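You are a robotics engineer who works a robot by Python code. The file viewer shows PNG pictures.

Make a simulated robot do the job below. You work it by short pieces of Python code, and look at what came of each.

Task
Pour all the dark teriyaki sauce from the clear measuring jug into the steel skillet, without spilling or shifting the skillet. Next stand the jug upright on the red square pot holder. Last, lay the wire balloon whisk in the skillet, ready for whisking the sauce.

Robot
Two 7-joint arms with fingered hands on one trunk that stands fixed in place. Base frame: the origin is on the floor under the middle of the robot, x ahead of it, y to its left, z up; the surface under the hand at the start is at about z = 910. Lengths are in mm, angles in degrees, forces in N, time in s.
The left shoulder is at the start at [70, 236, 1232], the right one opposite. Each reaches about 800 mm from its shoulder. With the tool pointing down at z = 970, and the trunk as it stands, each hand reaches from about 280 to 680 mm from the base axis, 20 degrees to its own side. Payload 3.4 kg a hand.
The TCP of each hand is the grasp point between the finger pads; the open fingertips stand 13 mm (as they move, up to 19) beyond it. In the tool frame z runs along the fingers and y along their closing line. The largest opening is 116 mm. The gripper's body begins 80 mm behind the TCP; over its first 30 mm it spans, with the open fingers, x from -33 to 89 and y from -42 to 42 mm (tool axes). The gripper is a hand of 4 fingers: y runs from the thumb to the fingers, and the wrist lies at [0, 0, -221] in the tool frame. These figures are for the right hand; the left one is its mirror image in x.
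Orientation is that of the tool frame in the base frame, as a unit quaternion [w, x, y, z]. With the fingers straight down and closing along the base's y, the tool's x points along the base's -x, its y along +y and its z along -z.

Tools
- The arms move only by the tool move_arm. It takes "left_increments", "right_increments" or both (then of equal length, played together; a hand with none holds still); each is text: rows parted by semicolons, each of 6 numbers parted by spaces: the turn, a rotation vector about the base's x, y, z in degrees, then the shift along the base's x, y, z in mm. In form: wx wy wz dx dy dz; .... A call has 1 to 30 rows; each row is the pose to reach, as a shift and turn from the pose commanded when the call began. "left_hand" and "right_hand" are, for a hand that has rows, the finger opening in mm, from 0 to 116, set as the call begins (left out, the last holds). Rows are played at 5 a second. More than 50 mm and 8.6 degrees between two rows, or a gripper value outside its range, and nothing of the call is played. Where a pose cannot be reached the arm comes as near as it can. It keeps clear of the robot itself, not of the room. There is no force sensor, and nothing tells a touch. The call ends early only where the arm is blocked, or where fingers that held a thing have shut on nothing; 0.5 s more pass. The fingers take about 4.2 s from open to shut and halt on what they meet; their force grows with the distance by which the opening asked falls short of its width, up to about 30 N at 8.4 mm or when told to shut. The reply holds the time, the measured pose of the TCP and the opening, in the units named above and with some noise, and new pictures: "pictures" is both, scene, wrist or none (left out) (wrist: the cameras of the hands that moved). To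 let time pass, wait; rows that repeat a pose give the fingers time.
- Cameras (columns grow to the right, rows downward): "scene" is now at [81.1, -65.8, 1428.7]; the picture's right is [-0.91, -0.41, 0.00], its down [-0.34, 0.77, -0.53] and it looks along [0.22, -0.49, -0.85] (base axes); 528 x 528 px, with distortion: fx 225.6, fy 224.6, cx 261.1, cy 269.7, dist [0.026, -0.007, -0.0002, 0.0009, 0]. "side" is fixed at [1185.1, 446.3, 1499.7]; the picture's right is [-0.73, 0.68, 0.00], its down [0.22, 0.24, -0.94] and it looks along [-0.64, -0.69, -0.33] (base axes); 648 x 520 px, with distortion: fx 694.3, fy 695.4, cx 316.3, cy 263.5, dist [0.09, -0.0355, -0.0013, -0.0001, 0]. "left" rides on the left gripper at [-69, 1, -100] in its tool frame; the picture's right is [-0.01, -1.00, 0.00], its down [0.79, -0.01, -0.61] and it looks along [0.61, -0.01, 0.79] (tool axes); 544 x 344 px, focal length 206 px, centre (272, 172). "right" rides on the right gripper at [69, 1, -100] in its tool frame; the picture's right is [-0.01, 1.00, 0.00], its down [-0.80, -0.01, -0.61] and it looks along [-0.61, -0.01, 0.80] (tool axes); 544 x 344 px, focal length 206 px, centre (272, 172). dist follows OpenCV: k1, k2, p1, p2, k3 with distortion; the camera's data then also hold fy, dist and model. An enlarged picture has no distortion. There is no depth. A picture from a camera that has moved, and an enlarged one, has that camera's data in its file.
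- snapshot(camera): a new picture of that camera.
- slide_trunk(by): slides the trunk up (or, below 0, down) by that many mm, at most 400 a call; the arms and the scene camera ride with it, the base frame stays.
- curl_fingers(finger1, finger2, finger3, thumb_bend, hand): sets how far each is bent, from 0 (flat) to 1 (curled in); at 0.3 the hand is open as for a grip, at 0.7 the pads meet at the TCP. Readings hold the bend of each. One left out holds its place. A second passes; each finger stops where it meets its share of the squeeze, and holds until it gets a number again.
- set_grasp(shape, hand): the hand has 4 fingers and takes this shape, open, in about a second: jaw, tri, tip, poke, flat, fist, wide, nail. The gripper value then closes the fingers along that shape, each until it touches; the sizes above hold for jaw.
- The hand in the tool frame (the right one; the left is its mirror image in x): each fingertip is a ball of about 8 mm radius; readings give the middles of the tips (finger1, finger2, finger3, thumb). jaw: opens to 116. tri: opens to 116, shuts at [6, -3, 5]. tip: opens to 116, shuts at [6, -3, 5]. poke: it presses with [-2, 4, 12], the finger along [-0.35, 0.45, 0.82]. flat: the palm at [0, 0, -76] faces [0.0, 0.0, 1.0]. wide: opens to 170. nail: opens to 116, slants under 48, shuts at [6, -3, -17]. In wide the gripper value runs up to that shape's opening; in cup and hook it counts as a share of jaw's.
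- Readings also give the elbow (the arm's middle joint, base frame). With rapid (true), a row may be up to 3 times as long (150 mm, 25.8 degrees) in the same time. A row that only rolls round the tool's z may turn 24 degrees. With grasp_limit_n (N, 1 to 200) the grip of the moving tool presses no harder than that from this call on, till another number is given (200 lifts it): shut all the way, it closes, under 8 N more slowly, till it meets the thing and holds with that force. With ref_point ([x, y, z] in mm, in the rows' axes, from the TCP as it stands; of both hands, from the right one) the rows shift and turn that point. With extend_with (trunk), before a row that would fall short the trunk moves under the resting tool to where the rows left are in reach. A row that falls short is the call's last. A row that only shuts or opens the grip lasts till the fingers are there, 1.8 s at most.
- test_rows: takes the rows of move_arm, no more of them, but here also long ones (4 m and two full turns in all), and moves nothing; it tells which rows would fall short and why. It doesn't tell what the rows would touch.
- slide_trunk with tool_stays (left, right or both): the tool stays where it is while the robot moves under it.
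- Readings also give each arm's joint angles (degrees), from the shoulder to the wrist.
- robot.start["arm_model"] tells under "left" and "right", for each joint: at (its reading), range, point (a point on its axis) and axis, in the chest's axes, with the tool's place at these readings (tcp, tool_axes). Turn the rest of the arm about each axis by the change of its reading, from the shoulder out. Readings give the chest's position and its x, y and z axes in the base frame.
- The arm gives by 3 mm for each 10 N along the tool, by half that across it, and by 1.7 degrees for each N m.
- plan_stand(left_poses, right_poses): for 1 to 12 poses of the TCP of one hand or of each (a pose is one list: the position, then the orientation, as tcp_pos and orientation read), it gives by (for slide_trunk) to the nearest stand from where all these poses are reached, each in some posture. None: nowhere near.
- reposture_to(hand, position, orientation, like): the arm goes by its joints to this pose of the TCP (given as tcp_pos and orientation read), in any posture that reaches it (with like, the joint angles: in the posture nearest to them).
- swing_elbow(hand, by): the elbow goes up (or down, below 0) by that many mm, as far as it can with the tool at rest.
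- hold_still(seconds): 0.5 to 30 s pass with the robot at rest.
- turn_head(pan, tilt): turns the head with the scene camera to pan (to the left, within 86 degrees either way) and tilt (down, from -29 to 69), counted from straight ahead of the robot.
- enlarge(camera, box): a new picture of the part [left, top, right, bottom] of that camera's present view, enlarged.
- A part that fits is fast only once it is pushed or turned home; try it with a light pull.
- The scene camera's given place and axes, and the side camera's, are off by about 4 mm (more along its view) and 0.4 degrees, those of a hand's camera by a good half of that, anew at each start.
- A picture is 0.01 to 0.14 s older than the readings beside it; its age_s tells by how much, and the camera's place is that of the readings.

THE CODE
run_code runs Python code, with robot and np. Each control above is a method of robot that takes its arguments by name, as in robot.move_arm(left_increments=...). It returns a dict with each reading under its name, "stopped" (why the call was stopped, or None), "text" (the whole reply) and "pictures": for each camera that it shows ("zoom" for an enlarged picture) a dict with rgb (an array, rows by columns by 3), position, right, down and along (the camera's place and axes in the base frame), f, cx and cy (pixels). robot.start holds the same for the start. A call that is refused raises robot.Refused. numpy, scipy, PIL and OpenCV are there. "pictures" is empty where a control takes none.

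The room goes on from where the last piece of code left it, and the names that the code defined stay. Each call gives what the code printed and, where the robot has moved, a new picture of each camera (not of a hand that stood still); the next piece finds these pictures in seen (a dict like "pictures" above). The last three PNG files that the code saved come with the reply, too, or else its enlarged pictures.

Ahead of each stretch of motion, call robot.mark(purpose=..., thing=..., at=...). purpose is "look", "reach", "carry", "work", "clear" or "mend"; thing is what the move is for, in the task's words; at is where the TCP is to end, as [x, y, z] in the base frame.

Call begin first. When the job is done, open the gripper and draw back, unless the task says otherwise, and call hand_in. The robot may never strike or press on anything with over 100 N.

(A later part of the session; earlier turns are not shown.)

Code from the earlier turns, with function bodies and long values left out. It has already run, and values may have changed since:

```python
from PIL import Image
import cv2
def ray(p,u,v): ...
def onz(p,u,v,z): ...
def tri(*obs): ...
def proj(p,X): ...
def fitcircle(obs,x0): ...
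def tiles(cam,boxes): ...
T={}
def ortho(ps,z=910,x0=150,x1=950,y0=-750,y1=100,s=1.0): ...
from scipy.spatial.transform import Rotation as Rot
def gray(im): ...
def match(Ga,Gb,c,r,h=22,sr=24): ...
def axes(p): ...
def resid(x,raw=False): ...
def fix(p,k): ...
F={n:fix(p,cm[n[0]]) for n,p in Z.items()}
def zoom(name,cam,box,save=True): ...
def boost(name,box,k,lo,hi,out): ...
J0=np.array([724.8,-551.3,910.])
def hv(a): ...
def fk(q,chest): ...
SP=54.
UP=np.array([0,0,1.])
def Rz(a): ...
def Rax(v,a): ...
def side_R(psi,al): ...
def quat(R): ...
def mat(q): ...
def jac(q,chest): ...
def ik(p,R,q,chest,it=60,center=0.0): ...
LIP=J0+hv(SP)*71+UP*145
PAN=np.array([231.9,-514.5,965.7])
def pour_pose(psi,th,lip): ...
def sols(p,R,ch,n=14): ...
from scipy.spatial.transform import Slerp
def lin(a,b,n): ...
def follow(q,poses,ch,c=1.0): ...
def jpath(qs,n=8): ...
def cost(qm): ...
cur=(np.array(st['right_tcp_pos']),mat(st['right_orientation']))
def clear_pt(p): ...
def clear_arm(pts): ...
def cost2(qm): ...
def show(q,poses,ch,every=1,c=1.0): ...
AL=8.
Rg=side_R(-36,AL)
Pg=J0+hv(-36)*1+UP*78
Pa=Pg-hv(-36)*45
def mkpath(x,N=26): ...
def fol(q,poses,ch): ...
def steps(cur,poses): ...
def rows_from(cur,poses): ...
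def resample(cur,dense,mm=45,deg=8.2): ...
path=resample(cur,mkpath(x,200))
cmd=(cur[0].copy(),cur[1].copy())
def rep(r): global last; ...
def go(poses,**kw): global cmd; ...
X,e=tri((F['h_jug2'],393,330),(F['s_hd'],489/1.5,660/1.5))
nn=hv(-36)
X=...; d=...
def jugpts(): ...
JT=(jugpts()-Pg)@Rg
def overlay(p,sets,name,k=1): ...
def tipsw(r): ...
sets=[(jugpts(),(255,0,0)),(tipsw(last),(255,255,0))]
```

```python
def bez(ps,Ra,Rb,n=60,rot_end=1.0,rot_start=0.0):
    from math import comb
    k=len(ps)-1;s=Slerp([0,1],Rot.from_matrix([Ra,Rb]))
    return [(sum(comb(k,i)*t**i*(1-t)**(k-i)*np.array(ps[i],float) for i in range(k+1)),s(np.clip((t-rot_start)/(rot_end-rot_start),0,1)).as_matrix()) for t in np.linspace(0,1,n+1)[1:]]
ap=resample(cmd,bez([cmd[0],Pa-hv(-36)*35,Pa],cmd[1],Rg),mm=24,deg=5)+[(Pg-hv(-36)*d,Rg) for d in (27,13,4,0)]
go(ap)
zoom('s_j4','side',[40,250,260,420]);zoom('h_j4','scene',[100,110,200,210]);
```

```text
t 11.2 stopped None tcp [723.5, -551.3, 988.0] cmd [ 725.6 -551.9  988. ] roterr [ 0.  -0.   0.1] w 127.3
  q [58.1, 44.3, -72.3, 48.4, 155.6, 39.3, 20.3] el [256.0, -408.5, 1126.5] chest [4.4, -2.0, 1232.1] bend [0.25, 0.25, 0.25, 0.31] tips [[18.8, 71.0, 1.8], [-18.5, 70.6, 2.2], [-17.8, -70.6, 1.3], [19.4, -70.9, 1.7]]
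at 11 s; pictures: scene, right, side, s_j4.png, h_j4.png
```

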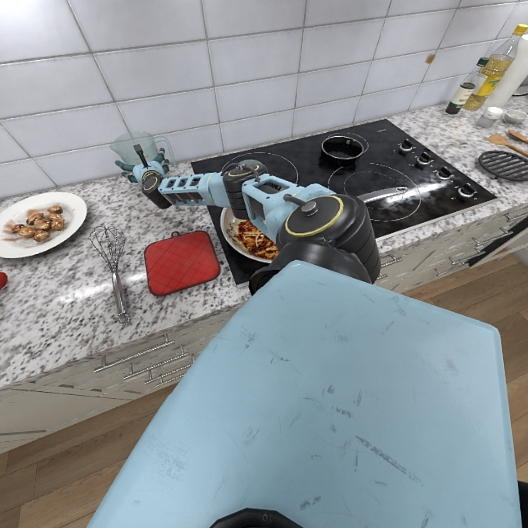

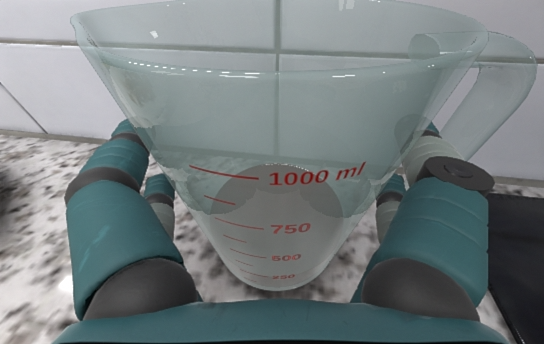

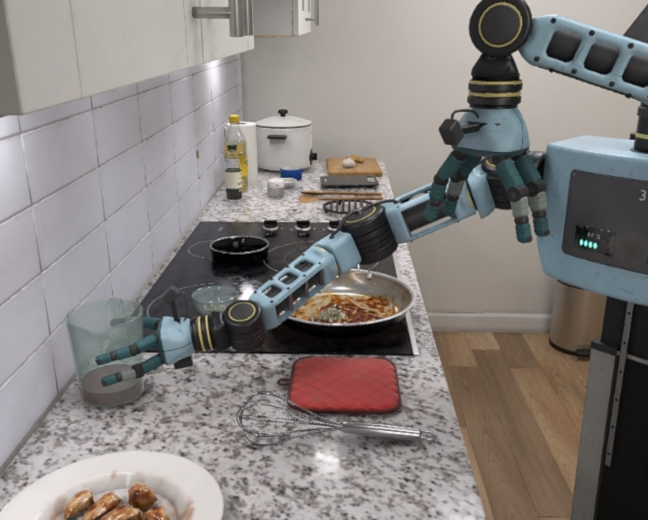

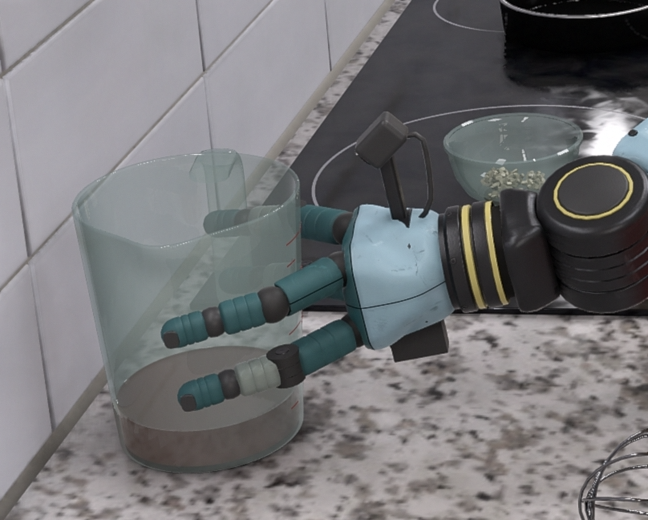

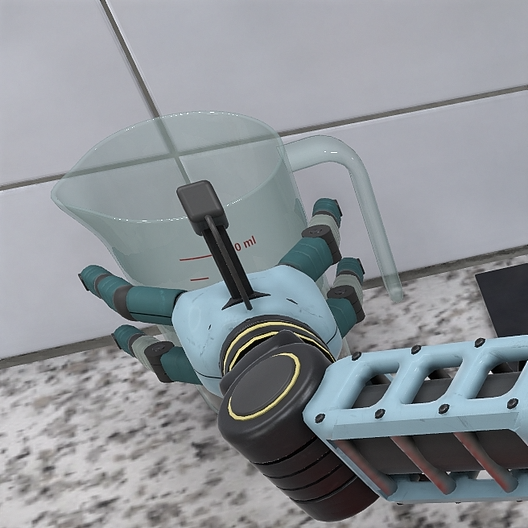

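```python
go([cmd],right_hand=90,grasp_limit_n=25)
zoom('s_j5','side',[40,250,260,420],False);zoom('h_j5','scene',[100,110,200,210],False)
sets=[(jugpts(),(255,0,0)),(tipsw(last),(255,255,0))]
overlay(F['s_j5'],sets,'b.png');overlay(F['h_j5'],sets,'c.png')
```

```text
t 12.6 stopped None tcp [723.6, -551.7, 988.2] cmd [ 725.6 -551.9  988. ] roterr [ 0.1 -0.  -0. ] w 120.0
  q [58.1, 44.3, -72.3, 48.3, 155.7, 39.2, 20.2] el [254.9, -408.8, 1124.3] chest [4.2, -2.3, 1232.1] bend [0.33, 0.35, 0.32, 0.32] tips [[18.9, 61.4, 4.8], [-19.1, 57.6, 5.8], [-18.9, -63.6, 3.8], [18.6, -70.3, 0.1]]
at 13 s; pictures: scene, right, side, b.png, c.png
```

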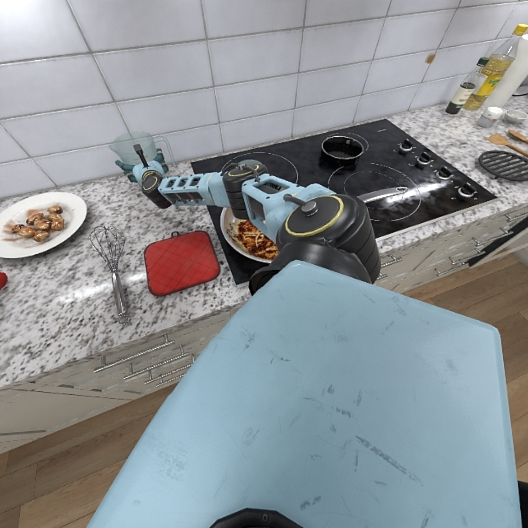

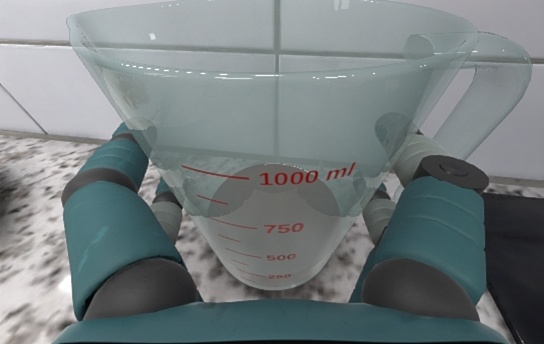

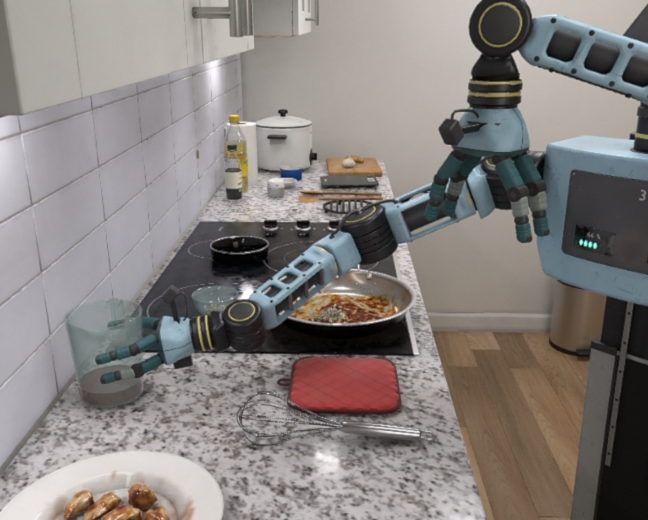

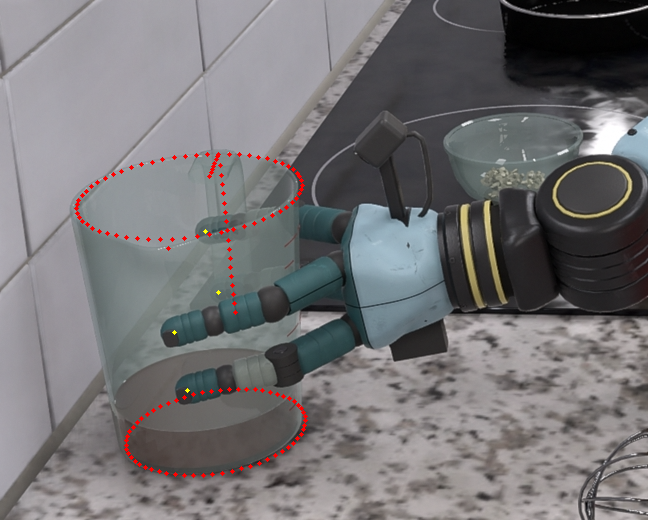

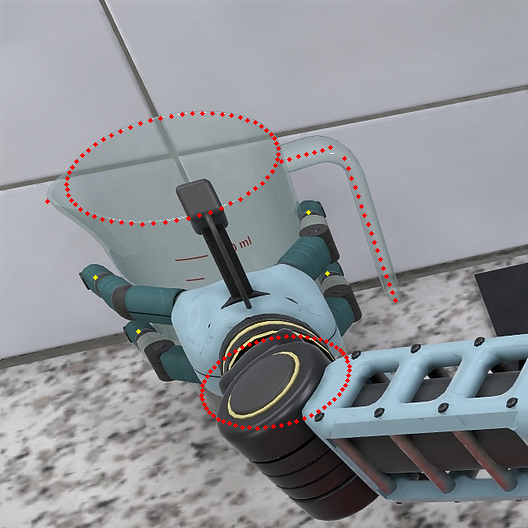

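```python
ref=seen['right']['rgb'].copy()
robot.mark(purpose='carry',thing='clear measuring jug',at=[259,-611,1096])
r=robot.slide_trunk(by=15);cmd=(cmd[0]+UP*15,cmd[1]);rep(r)
zoom('s_j5','side',[40,250,260,420],False)
def tool(r): return np.array(r['right_tcp_pos']),mat(r['right_orientation'])
p,R=tool(r)
overlay(F['s_j5'],[(p+JT@R.T,(255,0,0)),(tipsw(last),(255,255,0))],'b.png')
```

```text
t 13.7 stopped None tcp [724.7, -552.1, 1003.2] cmd [ 725.6 -551.9 1003. ] roterr [0.1 0.1 0.1] w 120.0
  q [57.0, 44.1, -69.9, 48.5, 154.9, 39.0, 19.1] el [256.6, -405.7, 1137.6] chest [6.2, -2.0, 1246.3] bend [0.33, 0.35, 0.32, 0.32] tips [[18.9, 61.4, 4.8], [-19.1, 57.6, 5.8], [-18.9, -63.6, 3.8], [18.6, -70.3, 0.1]]
at 14 s; pictures: scene, right, left, side, b.png
```

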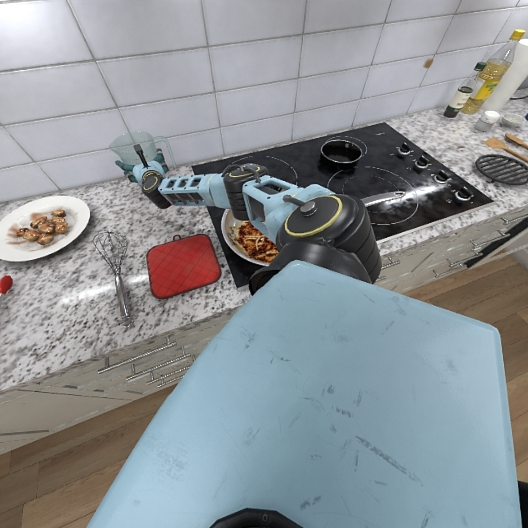

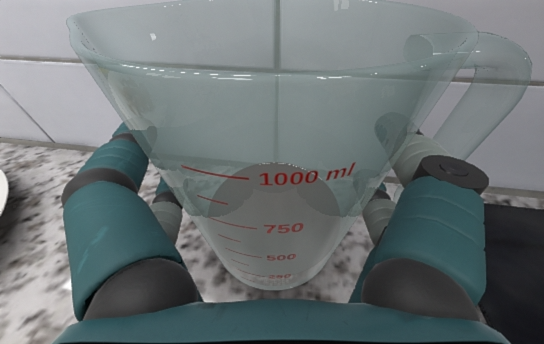

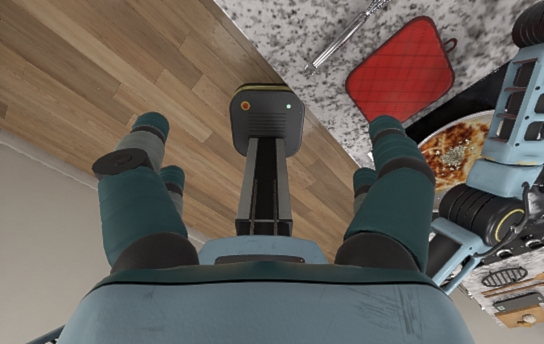

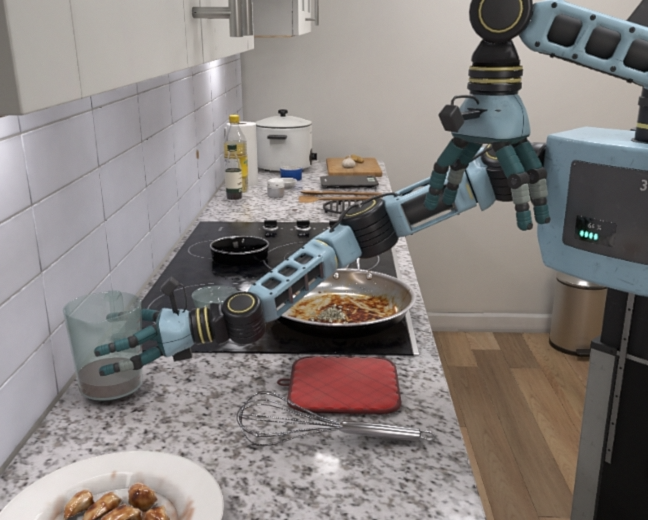

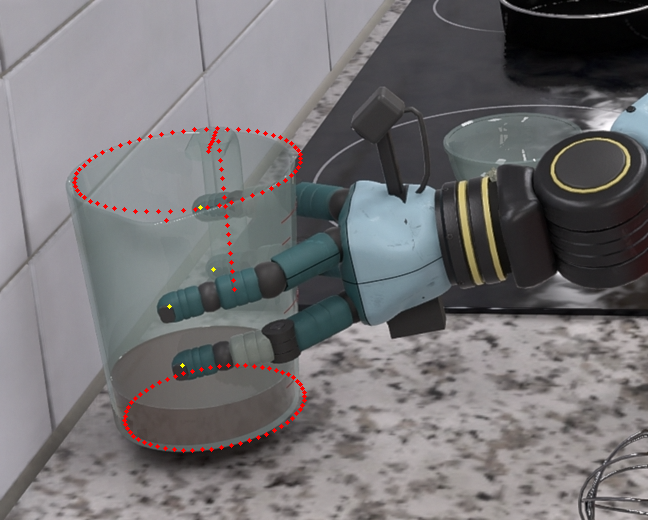

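```python
off=np.array([0,-2,3.5]);JT=(jugpts()-Pg)@Rg+off
lip_t=Rg.T@(LIP-Pg)+off;base_t=Rg.T@(J0-Pg)+off
# held volume against tilt
g=np.mgrid[-60:60:2.,-60:60:2.,3:145:2.].reshape(3,-1).T+[1,1,0];g=g[np.hypot(g[:,0],g[:,1])<47+10*g[:,2]/145]
print('V0',(g[:,2]<26.6).sum()*.008)
for th in (55,60,65,70,75,80,85):
    s,c=np.sin(np.radians(th)),np.cos(np.radians(th));lv=max(145*c-69*s,120*c-55.3*s)
    print(th,round(((g[:,2]*c-g[:,0]*s)<lv).sum()*.008),end='; ')
PSI=3.;LXY=np.array([242.,-520.])
def pp(t): return pour_pose(PSI,t,np.r_[LXY,np.interp(t,[0,30,45,55,65,75,85,95,125],[1165,1115,1075,1050,1028,1009,999,995,992])])
def panclear(P):
    r=np.linalg.norm(P[:,:2]-PAN[:2],axis=1);rr=np.linspace(0,161,60);zz=np.interp(rr,[0,115,135,150,161],[928,928,940,964,966])
    return np.sqrt((r[:,None]-rr)**2+(P[:,2,None]-zz)**2).min()
HP=np.array([[x,y,z] for x in (-30,30) for y,z in ((-82,5),(-80,-45),(-45,-80),(-45,-125))]+[[-48,0,-90],[-48,0,-125]]+[[45*np.cos(a),45*np.sin(a),z] for a in np.arange(0,6.28,.5) for z in (-150,-185,-221,-255)])
print()
for t in (30,45,55,65,75,85,95,105,120):
    p,R=pp(t);print(t,p.round(),round(panclear(p+JT@R.T)),round(panclear(p+HP@R.T)))
qn=np.array(last['right_joint angles'])
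for dz in (75,95,115):
    ch=np.array(last['chest position'])+UP*dz;a=(cmd[0]+UP*dz,cmd[1]);print('more lift',dz)
    c=pp(30);dense=[]
    for t in np.linspace(0,1,101)[1:]:
        psi=-36+(PSI+36)*min(1,t/0.6);th=30*max(0,(t-.6)/.4)
        dense.append((a[0]+(c[0]-a[0])*t,Rax(hv(psi),-th)@side_R(psi,AL)))
    q=show(qn,resample(a,dense,30,4),ch,3,2.0);q=show(q,[pp(t) for t in range(35,121,5)],ch,6,2.0)
```

```text
V0 173.632
55 367; 60 255; 65 179; 70 118; 75 67; 80 27; 85 2; 
30 [ 245. -616. 1094.] 53 97
45 [ 245. -619. 1080.] 33 72
55 [ 245. -616. 1072.] 24 59
65 [ 244. -611. 1066.] 23 51
75 [ 244. -603. 1062.] 28 47
85 [ 243. -593. 1066.] 43 50
95 [ 243. -580. 1074.] 65 55
105 [ 242. -565. 1082.] 66 66
120 [ 241. -541. 1089.] 65 68
more lift 75
    [ 641. -563. 1081.] [ 42.  69. -66.  78. 147.  35.  31.] 17 0.0 el [ 164. -483. 1240.] 175
    [ 555. -575. 1084.] [ 29.  89. -66.  91. 118.  33.  66.] 46 0.0 el [ 100. -509. 1299.] 168
    [ 470. -586. 1086.] [ 21. 102. -74.  93.  87.  45. 100.] 45 0.0 el [  71. -510. 1352.] 171
    [ 392. -597. 1089.] [ 16. 109. -84.  95.  82.  60. 100.] 38 0.0 el [  59. -504. 1384.] 174
    [ 318. -607. 1091.] [ 14. 113. -94.  98.  83.  73.  88.] 34 0.0 el [  52. -499. 1401.] 166
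    [ 245. -616. 1094.] [  12.  113. -106.   96.   84.   87.   77.] 28 0.0 el [  48. -498. 1402.] 159
    [ 244. -614. 1069.] [  12.  107. -107.   94.   89.   90.   43.] 25 0.0 el [  54. -506. 1373.] 131
    [ 243. -587. 1070.] [  10.  106. -107.   99.   91.   96.    7.] 19 0.0 el [  57. -507. 1367.] 135
    [ 241. -541. 1089.] [  10.  107. -107.  108.   89.  100.  -31.] 15 0.0 el [  56. -505. 1376.] 139
more lift 95
    [ 641. -563. 1097.] [ 42.  69. -66.  78. 146.  35.  31.] 18 0.0 el [ 165. -482. 1258.] 190
    [ 555. -575. 1097.] [ 28.  88. -66.  90. 117.  33.  67.] 47 0.0 el [ 102. -509. 1315.] 181
    [ 470. -586. 1096.] [ 20. 100. -74.  92.  87.  46. 100.] 47 0.0 el [  74. -510. 1365.] 181
    [ 392. -597. 1095.] [ 15. 107. -83.  93.  82.  61.  99.] 40 0.0 el [  64. -506. 1393.] 180
    [ 318. -607. 1095.] [ 12. 110. -94.  95.  84.  75.  87.] 37 0.0 el [  58. -503. 1407.] 169
    [ 245. -616. 1094.] [   9.  109. -105.   93.   86.   89.   75.] 26 0.0 el [  57. -504. 1404.] 159
    [ 244. -614. 1069.] [   8.  103. -105.   91.   91.   92.   42.] 23 0.0 el [  62. -509. 1373.] 131
    [ 243. -587. 1070.] [   5.  101. -103.   95.   93.   97.    6.] 18 0.0 el [  65. -510. 1366.] 135
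    [ 241. -541. 1089.] [   4.  103. -103.  105.   91.  102.  -31.] 13 0.0 el [  65. -509. 1375.] 139
more lift 115
    [ 641. -563. 1114.] [ 41.  68. -66.  77. 145.  35.  32.] 19 0.0 el [ 166. -481. 1276.] 206
    [ 555. -575. 1109.] [ 28.  87. -66.  89. 116.  34.  67.] 48 0.0 el [ 104. -508. 1330.] 194
    [ 470. -586. 1105.] [ 19.  98. -74.  90.  87.  47. 100.] 49 0.0 el [  77. -511. 1377.] 190
    [ 392. -597. 1101.] [ 13. 104. -83.  91.  83.  62.  98.] 43 0.0 el [  68. -508. 1402.] 186
    [ 318. -607. 1098.] [ 10. 107. -93.  93.  85.  76.  86.] 39 0.0 el [  64. -507. 1412.] 172
    [ 245. -616. 1094.] [   6.  105. -103.   90.   88.   90.   75.] 25 0.0 el [  63. -508. 1404.] 159
    [ 244. -614. 1069.] [   3.   98. -102.   87.   93.   93.   42.] 22 0.0 el [  67. -511. 1373.] 131
    [ 243. -587. 1070.] [ -0.  97. -99.  92.  95.  98.   6.] 17 0.0 el [  69. -511. 1366.] 135
    [ 241. -541. 1089.] [ -2.  98. -98. 101.  92. 103. -32.] 12 0.0 el [  70. -511. 1374.] 139
at 14 s; pictures: none, as the robot has not moved
```

```python
r=robot.slide_trunk(by=80);cmd=(cmd[0]+UP*80,cmd[1]);rep(r)
a=cmd;c=pp(35);carry=[]
for u in np.linspace(0,1,21)[1:]:
    t=u*u*(3-2*u)
    psi=-36+(PSI+36)*min(1,t/0.6);th=35*max(0,(t-.55)/.45)
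    carry.append((a[0]+(c[0]-a[0])*t,Rax(hv(psi),-th)@side_R(psi,AL)))
print(steps(cmd,carry),[round(panclear(p+JT@R.T)) for p,R in carry])
tx=robot.test_rows(right_increments=rows_from(cmd,carry+[pp(t) for t in range(45,126,10)]))['text'];print(tx)
if tx.startswith('every'):
    go(carry)
    zoom('s_p','side',[170,150,430,360],False);p,R=tool(last)
    overlay(F['s_p'],[(p+JT[::3]@R.T,(255,0,0))],'b.png')
```

```text
t 15.4 stopped None tcp [724.1, -553.4, 1082.7] cmd [ 725.6 -551.9 1083. ] roterr [0.1 0.1 0.1] w 120.0
  q [56.8, 44.1, -69.6, 48.5, 154.6, 38.9, 19.2] el [254.7, -409.8, 1219.2] chest [5.4, -2.1, 1326.9] bend [0.33, 0.35, 0.32, 0.32] tips [[18.9, 61.4, 4.8], [-19.1, 57.6, 5.8], [-18.9, -63.6, 3.8], [18.6, -70.3, 0.1]]
(np.float64(36.3), np.float64(5.9)) [287, 278, 262, 242, 218, 190, 160, 129, 98, 69, 47, 37, 33, 33, 36, 39, 42, 45, 46, 46]
every row is in reach
right fingertips at the last pose, as now bent (base frame): [[243.0, -482.0, 1130.0], [240.0, -515.0, 1150.0], [242.0, -584.0, 1050.0], [243.0, -558.0, 1023.0]]
t 19.9 stopped None tcp [242.9, -617.7, 1089.7] cmd [ 244.7 -617.9 1089.1] roterr [ 0.2 -0.  -0.1] w 120.1
  q [19.7, 112.6, -110.6, 95.3, 82.2, 85.0, 70.8] el [34.6, -498.2, 1400.0] chest [2.1, -4.1, 1328.4] bend [0.33, 0.35, 0.32, 0.32] tips [[19.2, 62.0, 5.4], [-19.1, 57.6, 5.8], [-18.9, -63.6, 3.8], [18.8, -70.0, 1.2]]
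at 20 s; pictures: scene, right, left, side, b.png
```

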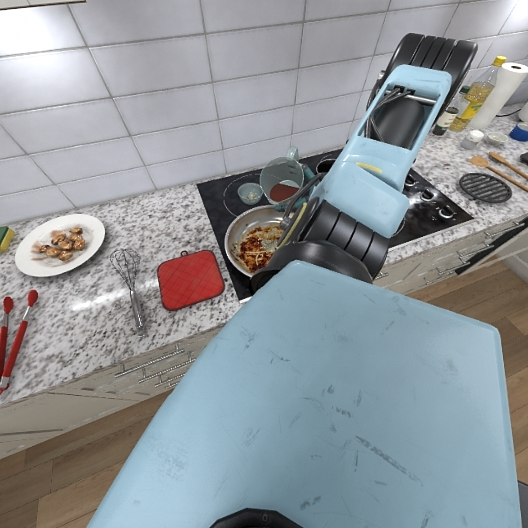

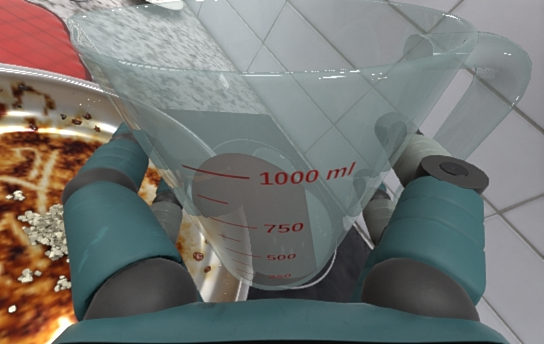

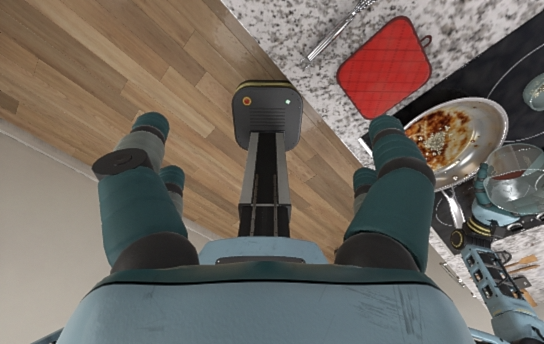

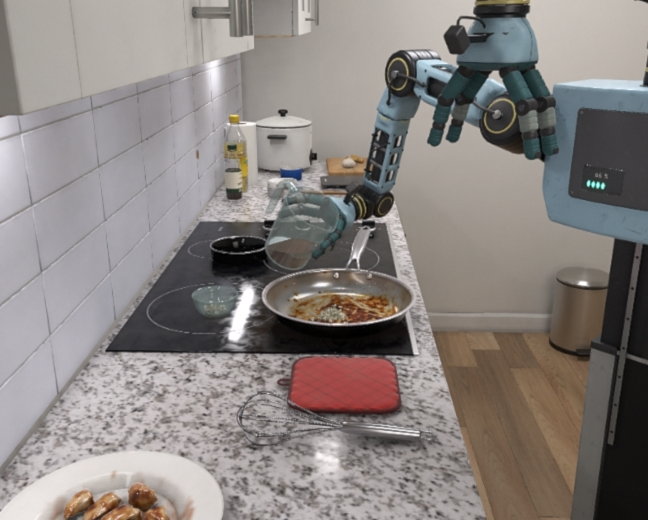

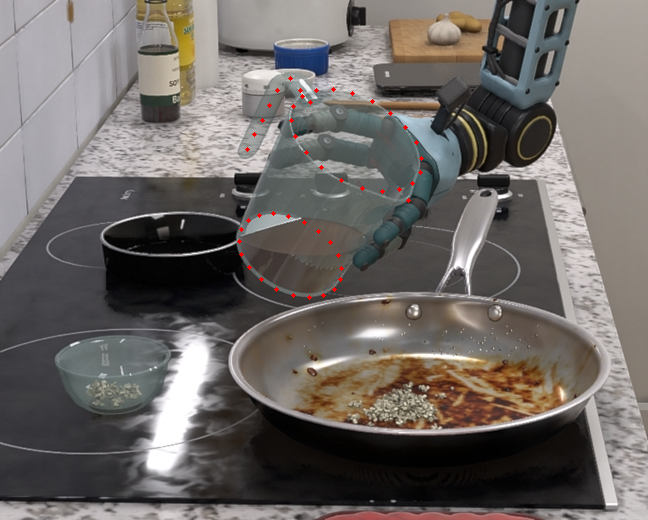

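```python
robot.mark(purpose='work',thing='dark teriyaki sauce',at=pp(115)[0].tolist())
ths=[38,42,46,50,54,57,59.5,61.5]+list(np.linspace(63,80,22))
go([pp(t) for t in ths])
zoom('s_p','side',[230,190,430,350]);zoom('h_p','scene',[210,165,325,280]);
```

```text
t 27.1 stopped None tcp [241.1, -598.3, 1065.9] cmd [ 243.6 -598.2 1064.3] roterr [ 0.1  0.1 -0.1] w 107.3
  q [21.9, 105.6, -115.2, 96.2, 88.6, 91.4, 18.0] el [39.9, -505.1, 1368.4] chest [2.0, -3.8, 1328.4] bend [0.33, 0.35, 0.32, 0.32] tips [[19.2, 62.0, 5.4], [-19.1, 57.6, 5.8], [-18.9, -63.6, 3.8], [19.3, -70.0, 1.1]]
at 27 s; pictures: scene, right, side, s_p.png, h_p.png
```

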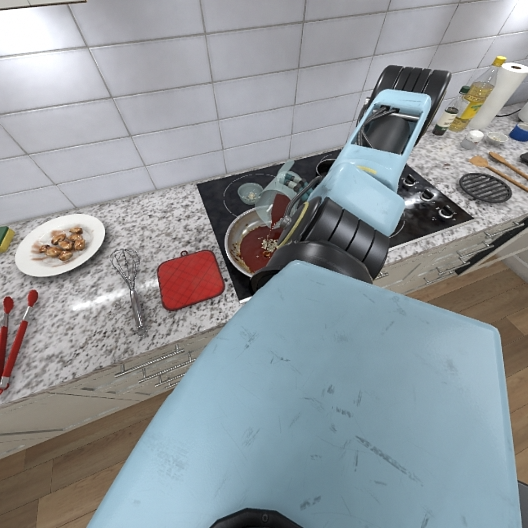

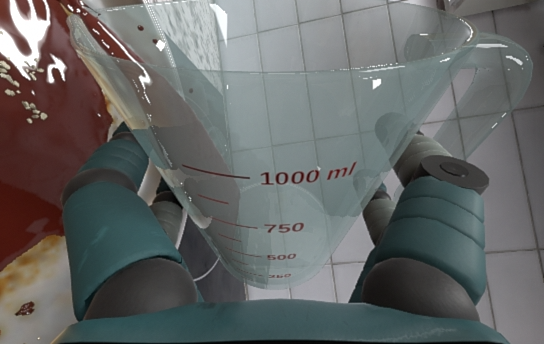

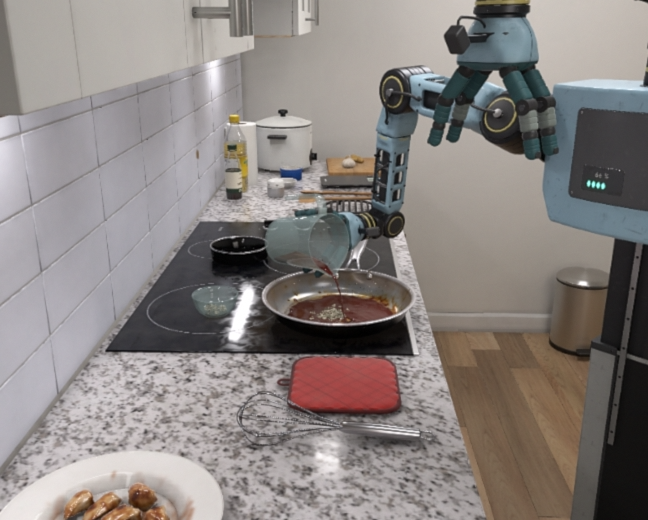

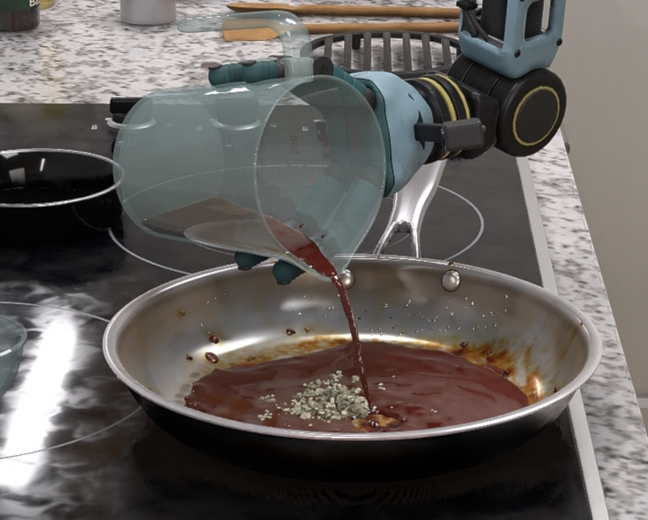

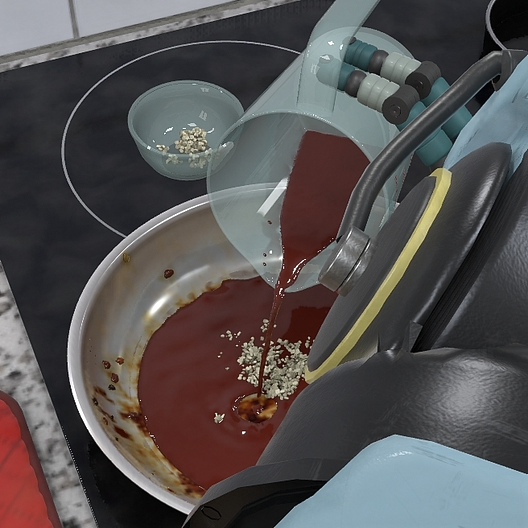

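```python
ths=[81,82,83,84.5,86,87.5,89,91,93,95.5,98,101,104,107,110,113,115.5,117,118]
go([pp(t) for t in ths])
rep(robot.hold_still(seconds=3))
zoom('s_p','side',[230,190,430,350]);zoom('h_p','scene',[210,165,325,280]);
```

```text
t 33.5 stopped None tcp [238.7, -544.9, 1089.4] cmd [ 240.8 -544.6 1088.4] roterr [-0.  -0.   0.3] w 107.4
  q [21.6, 107.9, -115.8, 107.1, 85.9, 97.0, -28.4] el [37.3, -502.3, 1378.7] chest [1.3, -3.1, 1328.2] bend [0.33, 0.35, 0.32, 0.32] tips [[19.2, 62.0, 5.4], [-19.2, 58.8, 5.6], [-18.9, -63.6, 3.8], [19.2, -68.6, 1.8]]
t 36.6 stopped None tcp [239.0, -544.9, 1089.0] cmd [ 240.8 -544.6 1088.4] roterr [ 0.2 -0.1 -0. ] w 107.4
  q [21.6, 107.9, -115.8, 107.4, 86.3, 96.9, -28.7] el [37.6, -504.4, 1378.5] chest [1.3, -3.1, 1328.2] bend [0.33, 0.35, 0.32, 0.32] tips [[19.2, 62.0, 5.4], [-19.2, 58.8, 5.6], [-18.9, -63.6, 3.8], [19.2, -68.6, 1.8]]
at 37 s; pictures: scene, right, side, s_p.png, h_p.png
```

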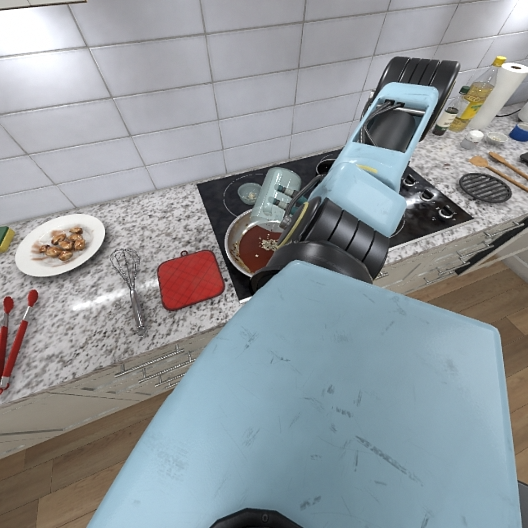

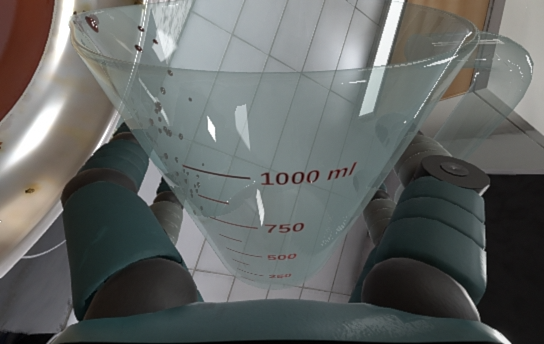

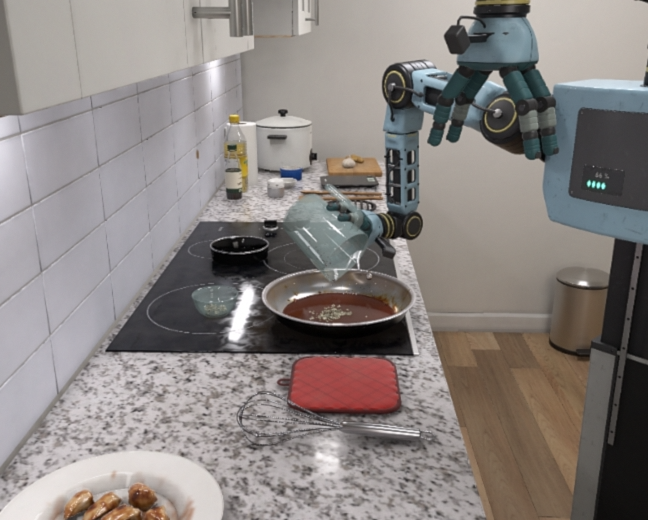

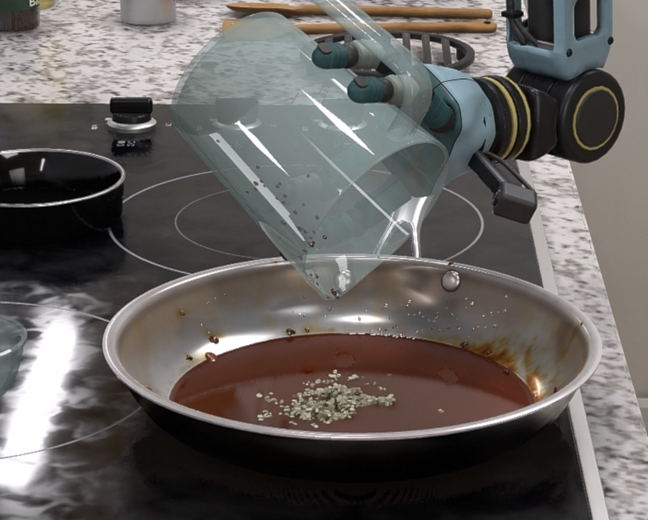

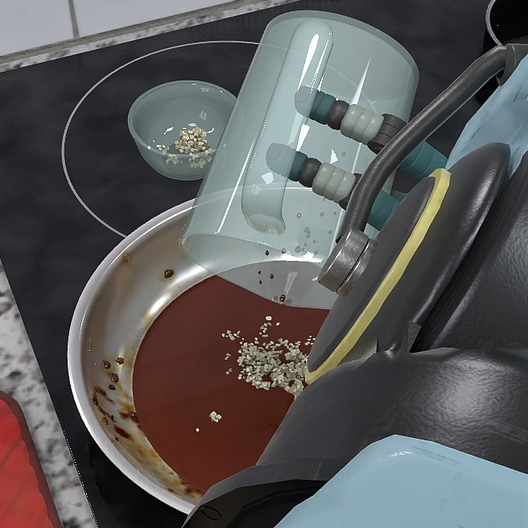

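```python
TF={k:[fix(p,k) for p in v] for k,v in T.items()}
def pat(k,z):
    im=ortho(TF[k],z,375,485,-358,-248,0.5)[...,0].astype(np.float32)
    g=cv2.GaussianBlur(im,(0,0),2)-cv2.GaussianBlur(im,(0,0),8);return (g-g.mean())/g.std()
for z in range(914,928):
    a,b,c_=pat('side',z),pat('scene',z),pat('right',z);print(z,round(float((a*b).mean()),2),round(float((a*c_).mean()),2),end=' | ')
print()
for k in ('scene','right','side'):
    im=ortho(TF[k],917,280,580,-450,-150,1).astype(int);m=((im[...,0]-im[...,1])>22).astype(np.uint8)
    cs=max(cv2.findContours(m,cv2.RETR_EXTERNAL,cv2.CHAIN_APPROX_NONE)[0],key=cv2.contourArea);(cx,cy),wh,an=cv2.minAreaRect(cs);print(k,280+cx,-150-cy,wh,an)
```

```text
914 -0.17 -0.01 | 915 -0.05 -0.0 | 916 0.02 -0.09 | 917 -0.06 -0.24 | 918 -0.15 -0.36 | 919 -0.21 -0.32 | 920 0.11 0.16 | 921 0.86 0.89 | 922 0.83 0.83 | 923 0.14 0.15 | 924 -0.13 -0.24 | 925 -0.11 -0.27 | 926 -0.04 -0.18 | 927 0.01 -0.06 | 
scene 435.50001525878906 -308.49998474121094 (207.88937377929688, 189.5045928955078) 45.0
right 436.0000305175781 -309.0 (207.88938903808594, 189.5045928955078) 45.0
side 436.75 -309.25 (207.88937377929688, 195.8685760498047) 45.0
at 37 s; pictures: none, as the robot has not moved
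```

```python
HOLD=np.array([430.5,-302.2,921.5]);PS2=0.
Rp=side_R(PS2,AL);Pp=HOLD-Rp@base_t
dense=bez([cmd[0],cmd[0]+[0,-25,25],[300,-500,1115],Pp+[-5,-15,115],Pp+UP*12],cmd[1],Rp,200,rot_end=0.72)
mv=resample(cmd,dense,mm=28,deg=7.5)+[(Pp+UP*6,Rp)]
print(len(mv),steps(cmd,mv));print([round(panclear(p+JT@R.T)) for p,R in mv]);print([round(panclear(p+HP@R.T)) for p,R in mv])
print([(round(np.degrees(np.arccos(np.clip((R@Rg.T@UP)[2],-1,1)))),round(np.linalg.norm((p+R@lip_t-PAN)[:2]))) for p,R in mv])
ch=np.array(last['chest position']);q=show(np.array(last['right_joint angles']),mv,ch,3,2.0)
q=show(q,[(Pp-hv(PS2)*d,Rp) for d in (0,30,60,90)],ch,1,2.0)
print(robot.test_rows(right_increments=rows_from(cmd,mv+[(Pp,Rp),(Pp-hv(PS2)*90,Rp)]))['text'])
```

```text
22 (np.float64(26.7), np.float64(7.2))
[73, 81, 91, 94, 93, 92, 91, 89, 84, 75, 65, 54, 46, 44, 46, 45, 39, 43, 56, 66, 70, 70]
[73, 79, 85, 90, 91, 91, 92, 94, 96, 83, 73, 71, 76, 88, 101, 92, 82, 74, 69, 59, 41, 37]
[(111, 11), (104, 18), (97, 29), (89, 42), (82, 57), (75, 73), (68, 91), (61, 109), (54, 128), (46, 147), (39, 166), (32, 185), (25, 203), (18, 221), (11, 238), (4, 253), (0, 273), (0, 297), (0, 319), (0, 337), (0, 346), (0, 346)]
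    [ 247. -548. 1099.] [  19.  112. -112.  111.   88.   92.   -7.] 23 0.0 el [  34. -501. 1398.] 156
    [ 265. -532. 1106.] [  18.  116. -107.  117.   89.   86.   12.] 27 0.0 el [  32. -496. 1415.] 167
    [ 292. -499. 1108.] [  17.  118. -101.  125.   91.   79.   28.] 19 0.0 el [  33. -492. 1426.] 178
    [ 327. -454. 1106.] [ 18. 117. -96. 132.  97.  72.  40.] 12 0.0 el [  36. -495. 1421.] 183
    [ 364. -402. 1096.] [ 20. 110. -90. 136. 104.  66.  50.] 8 0.0 el [  45. -504. 1393.] 179
    [ 402. -346. 1072.] [ 22.  96. -86. 135. 114.  64.  46.] 9 0.0 el [  70. -512. 1332.] 157
    [ 428. -304. 1012.] [ 20.  78. -84. 123. 115.  66.  39.] 21 0.0 el [ 101. -499. 1251.] 112
    [ 428. -304. 1006.] [ 19.  77. -83. 122. 115.  66.  39.] 22 0.0 el [ 102. -498. 1247.] 107
    [ 428. -304. 1000.] [ 18.  76. -83. 121. 114.  66.  40.] 23 0.0 el [ 102. -496. 1242.] 102
    [ 398. -304. 1000.] [ 15.  78. -84. 124. 110.  70.  41.] 20 0.0 el [  93. -499. 1249.] 106
    [ 368. -304. 1000.] [ 11.  80. -86. 126. 107.  74.  42.] 18 0.0 el [  86. -502. 1254.] 112
    [ 338. -304. 1000.] [  7.  81. -88. 127. 103.  78.  42.] 17 0.0 el [  79. -503. 1258.] 121
every row is in reach
right fingertips at the last pose, as now bent (base frame): [[344.0, -366.0, 1019.0], [339.0, -363.0, 981.0], [338.0, -241.0, 981.0], [341.0, -235.0, 1019.0]]
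at 37 s; pictures: scene, side
```

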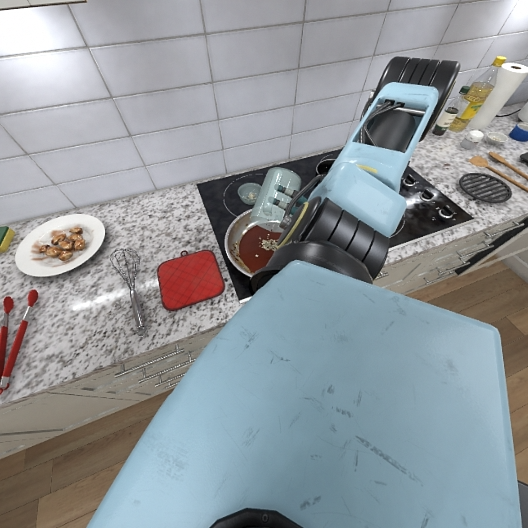

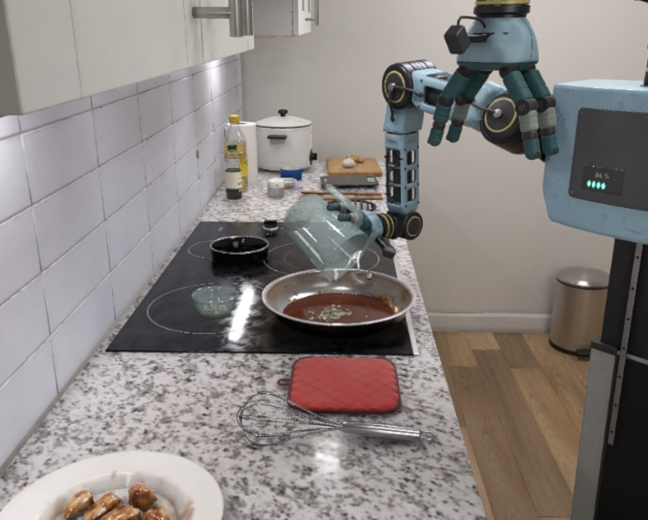

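```python
robot.mark(purpose='carry',thing='clear measuring jug',at=Pp.tolist())
go(mv)
p,R=tool(last)
zoom('s_q','side',[260,250,460,420],False);zoom('h_q','scene',[140,215,260,335],False)
overlay(F['s_q'],[(p+JT[::2]@R.T,(255,255,0))],'b.png');overlay(F['h_q'],[(p+JT[::2]@R.T,(255,255,0))],'c.png')
```

```text
t 41.6 stopped None tcp [425.9, -306.6, 1005.9] cmd [ 428.  -304.2 1006. ] roterr [ 0.1 -0.1 -0.1] w 107.4
  q [26.7, 78.2, -92.0, 123.1, 114.5, 67.8, 40.3] el [107.5, -498.4, 1249.6] chest [2.5, -2.3, 1327.1] bend [0.33, 0.35, 0.32, 0.32] tips [[19.2, 62.0, 5.4], [-19.2, 58.8, 5.6], [-18.9, -63.6, 3.8], [18.0, -69.0, 1.5]]
at 42 s; pictures: scene, right, side, b.png, c.png
```

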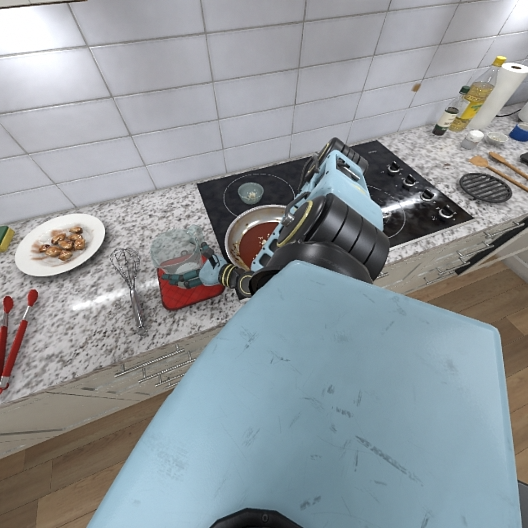

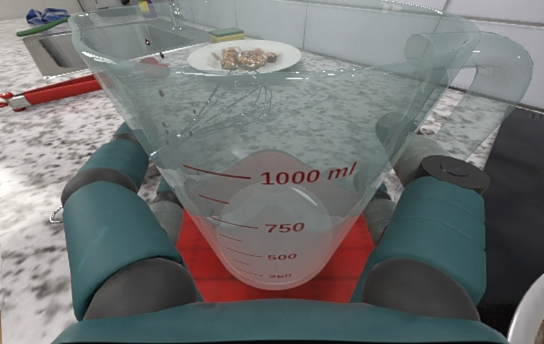

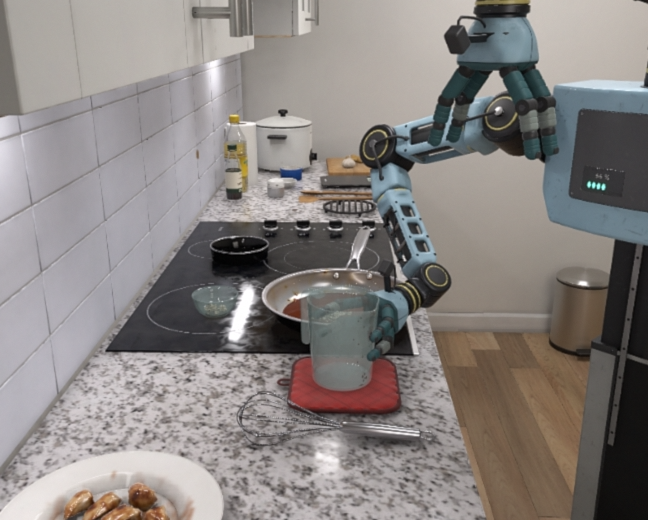

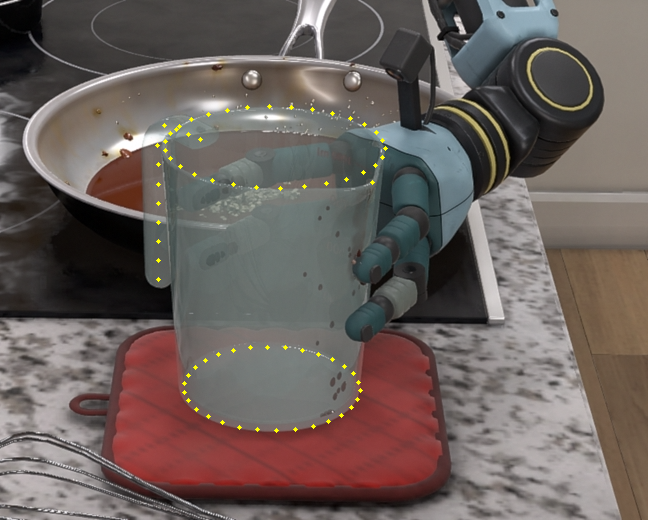

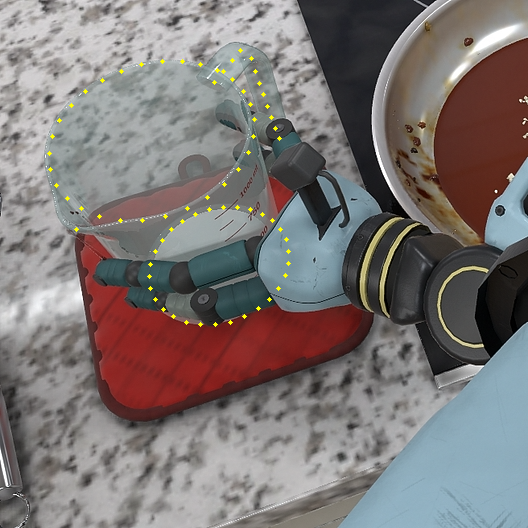

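```python
p0=cmd[0].copy()
go([(p0+[0.5,1,-3],Rp),(p0+[0.8,1.5,-5.5],Rp),(p0+[0.8,1.5,-7],Rp)])
zoom('s_q1','side',[260,250,460,420])
robot.mark(purpose='clear',thing='clear measuring jug',at=(cmd[0]+[-85,10,25]).tolist())
go([cmd],right_hand=130)
zoom('s_q','side',[260,250,460,420]);zoom('h_q','scene',[140,215,260,335]);
```

```text
t 42.6 stopped None tcp [426.6, -303.2, 999.1] cmd [ 428.8 -302.7  999. ] roterr [ 0.2 -0.1  0.2] w 107.4
  q [26.4, 76.8, -92.0, 121.8, 114.3, 68.1, 40.4] el [108.3, -493.7, 1245.6] chest [2.6, -2.3, 1327.2] bend [0.33, 0.35, 0.32, 0.32] tips [[19.2, 62.0, 5.4], [-19.2, 58.8, 5.6], [-18.9, -63.6, 3.8], [18.0, -69.0, 1.5]]
t 44.0 stopped None tcp [426.4, -303.2, 999.2] cmd [ 428.8 -302.7  999. ] roterr [ 0.2 -0.  -0.2] w 129.5
  q [26.4, 76.8, -92.0, 121.8, 114.3, 68.0, 40.4] el [108.3, -493.7, 1245.6] chest [2.3, -2.1, 1327.2] bend [0.23, 0.23, 0.22, 0.3] tips [[18.7, 73.2, -0.2], [-19.2, 72.9, 1.6], [-18.6, -72.6, -0.4], [18.5, -74.1, -0.4]]
at 44 s; pictures: scene, right, side, s_q1.png, s_q.png, h_q.png
```

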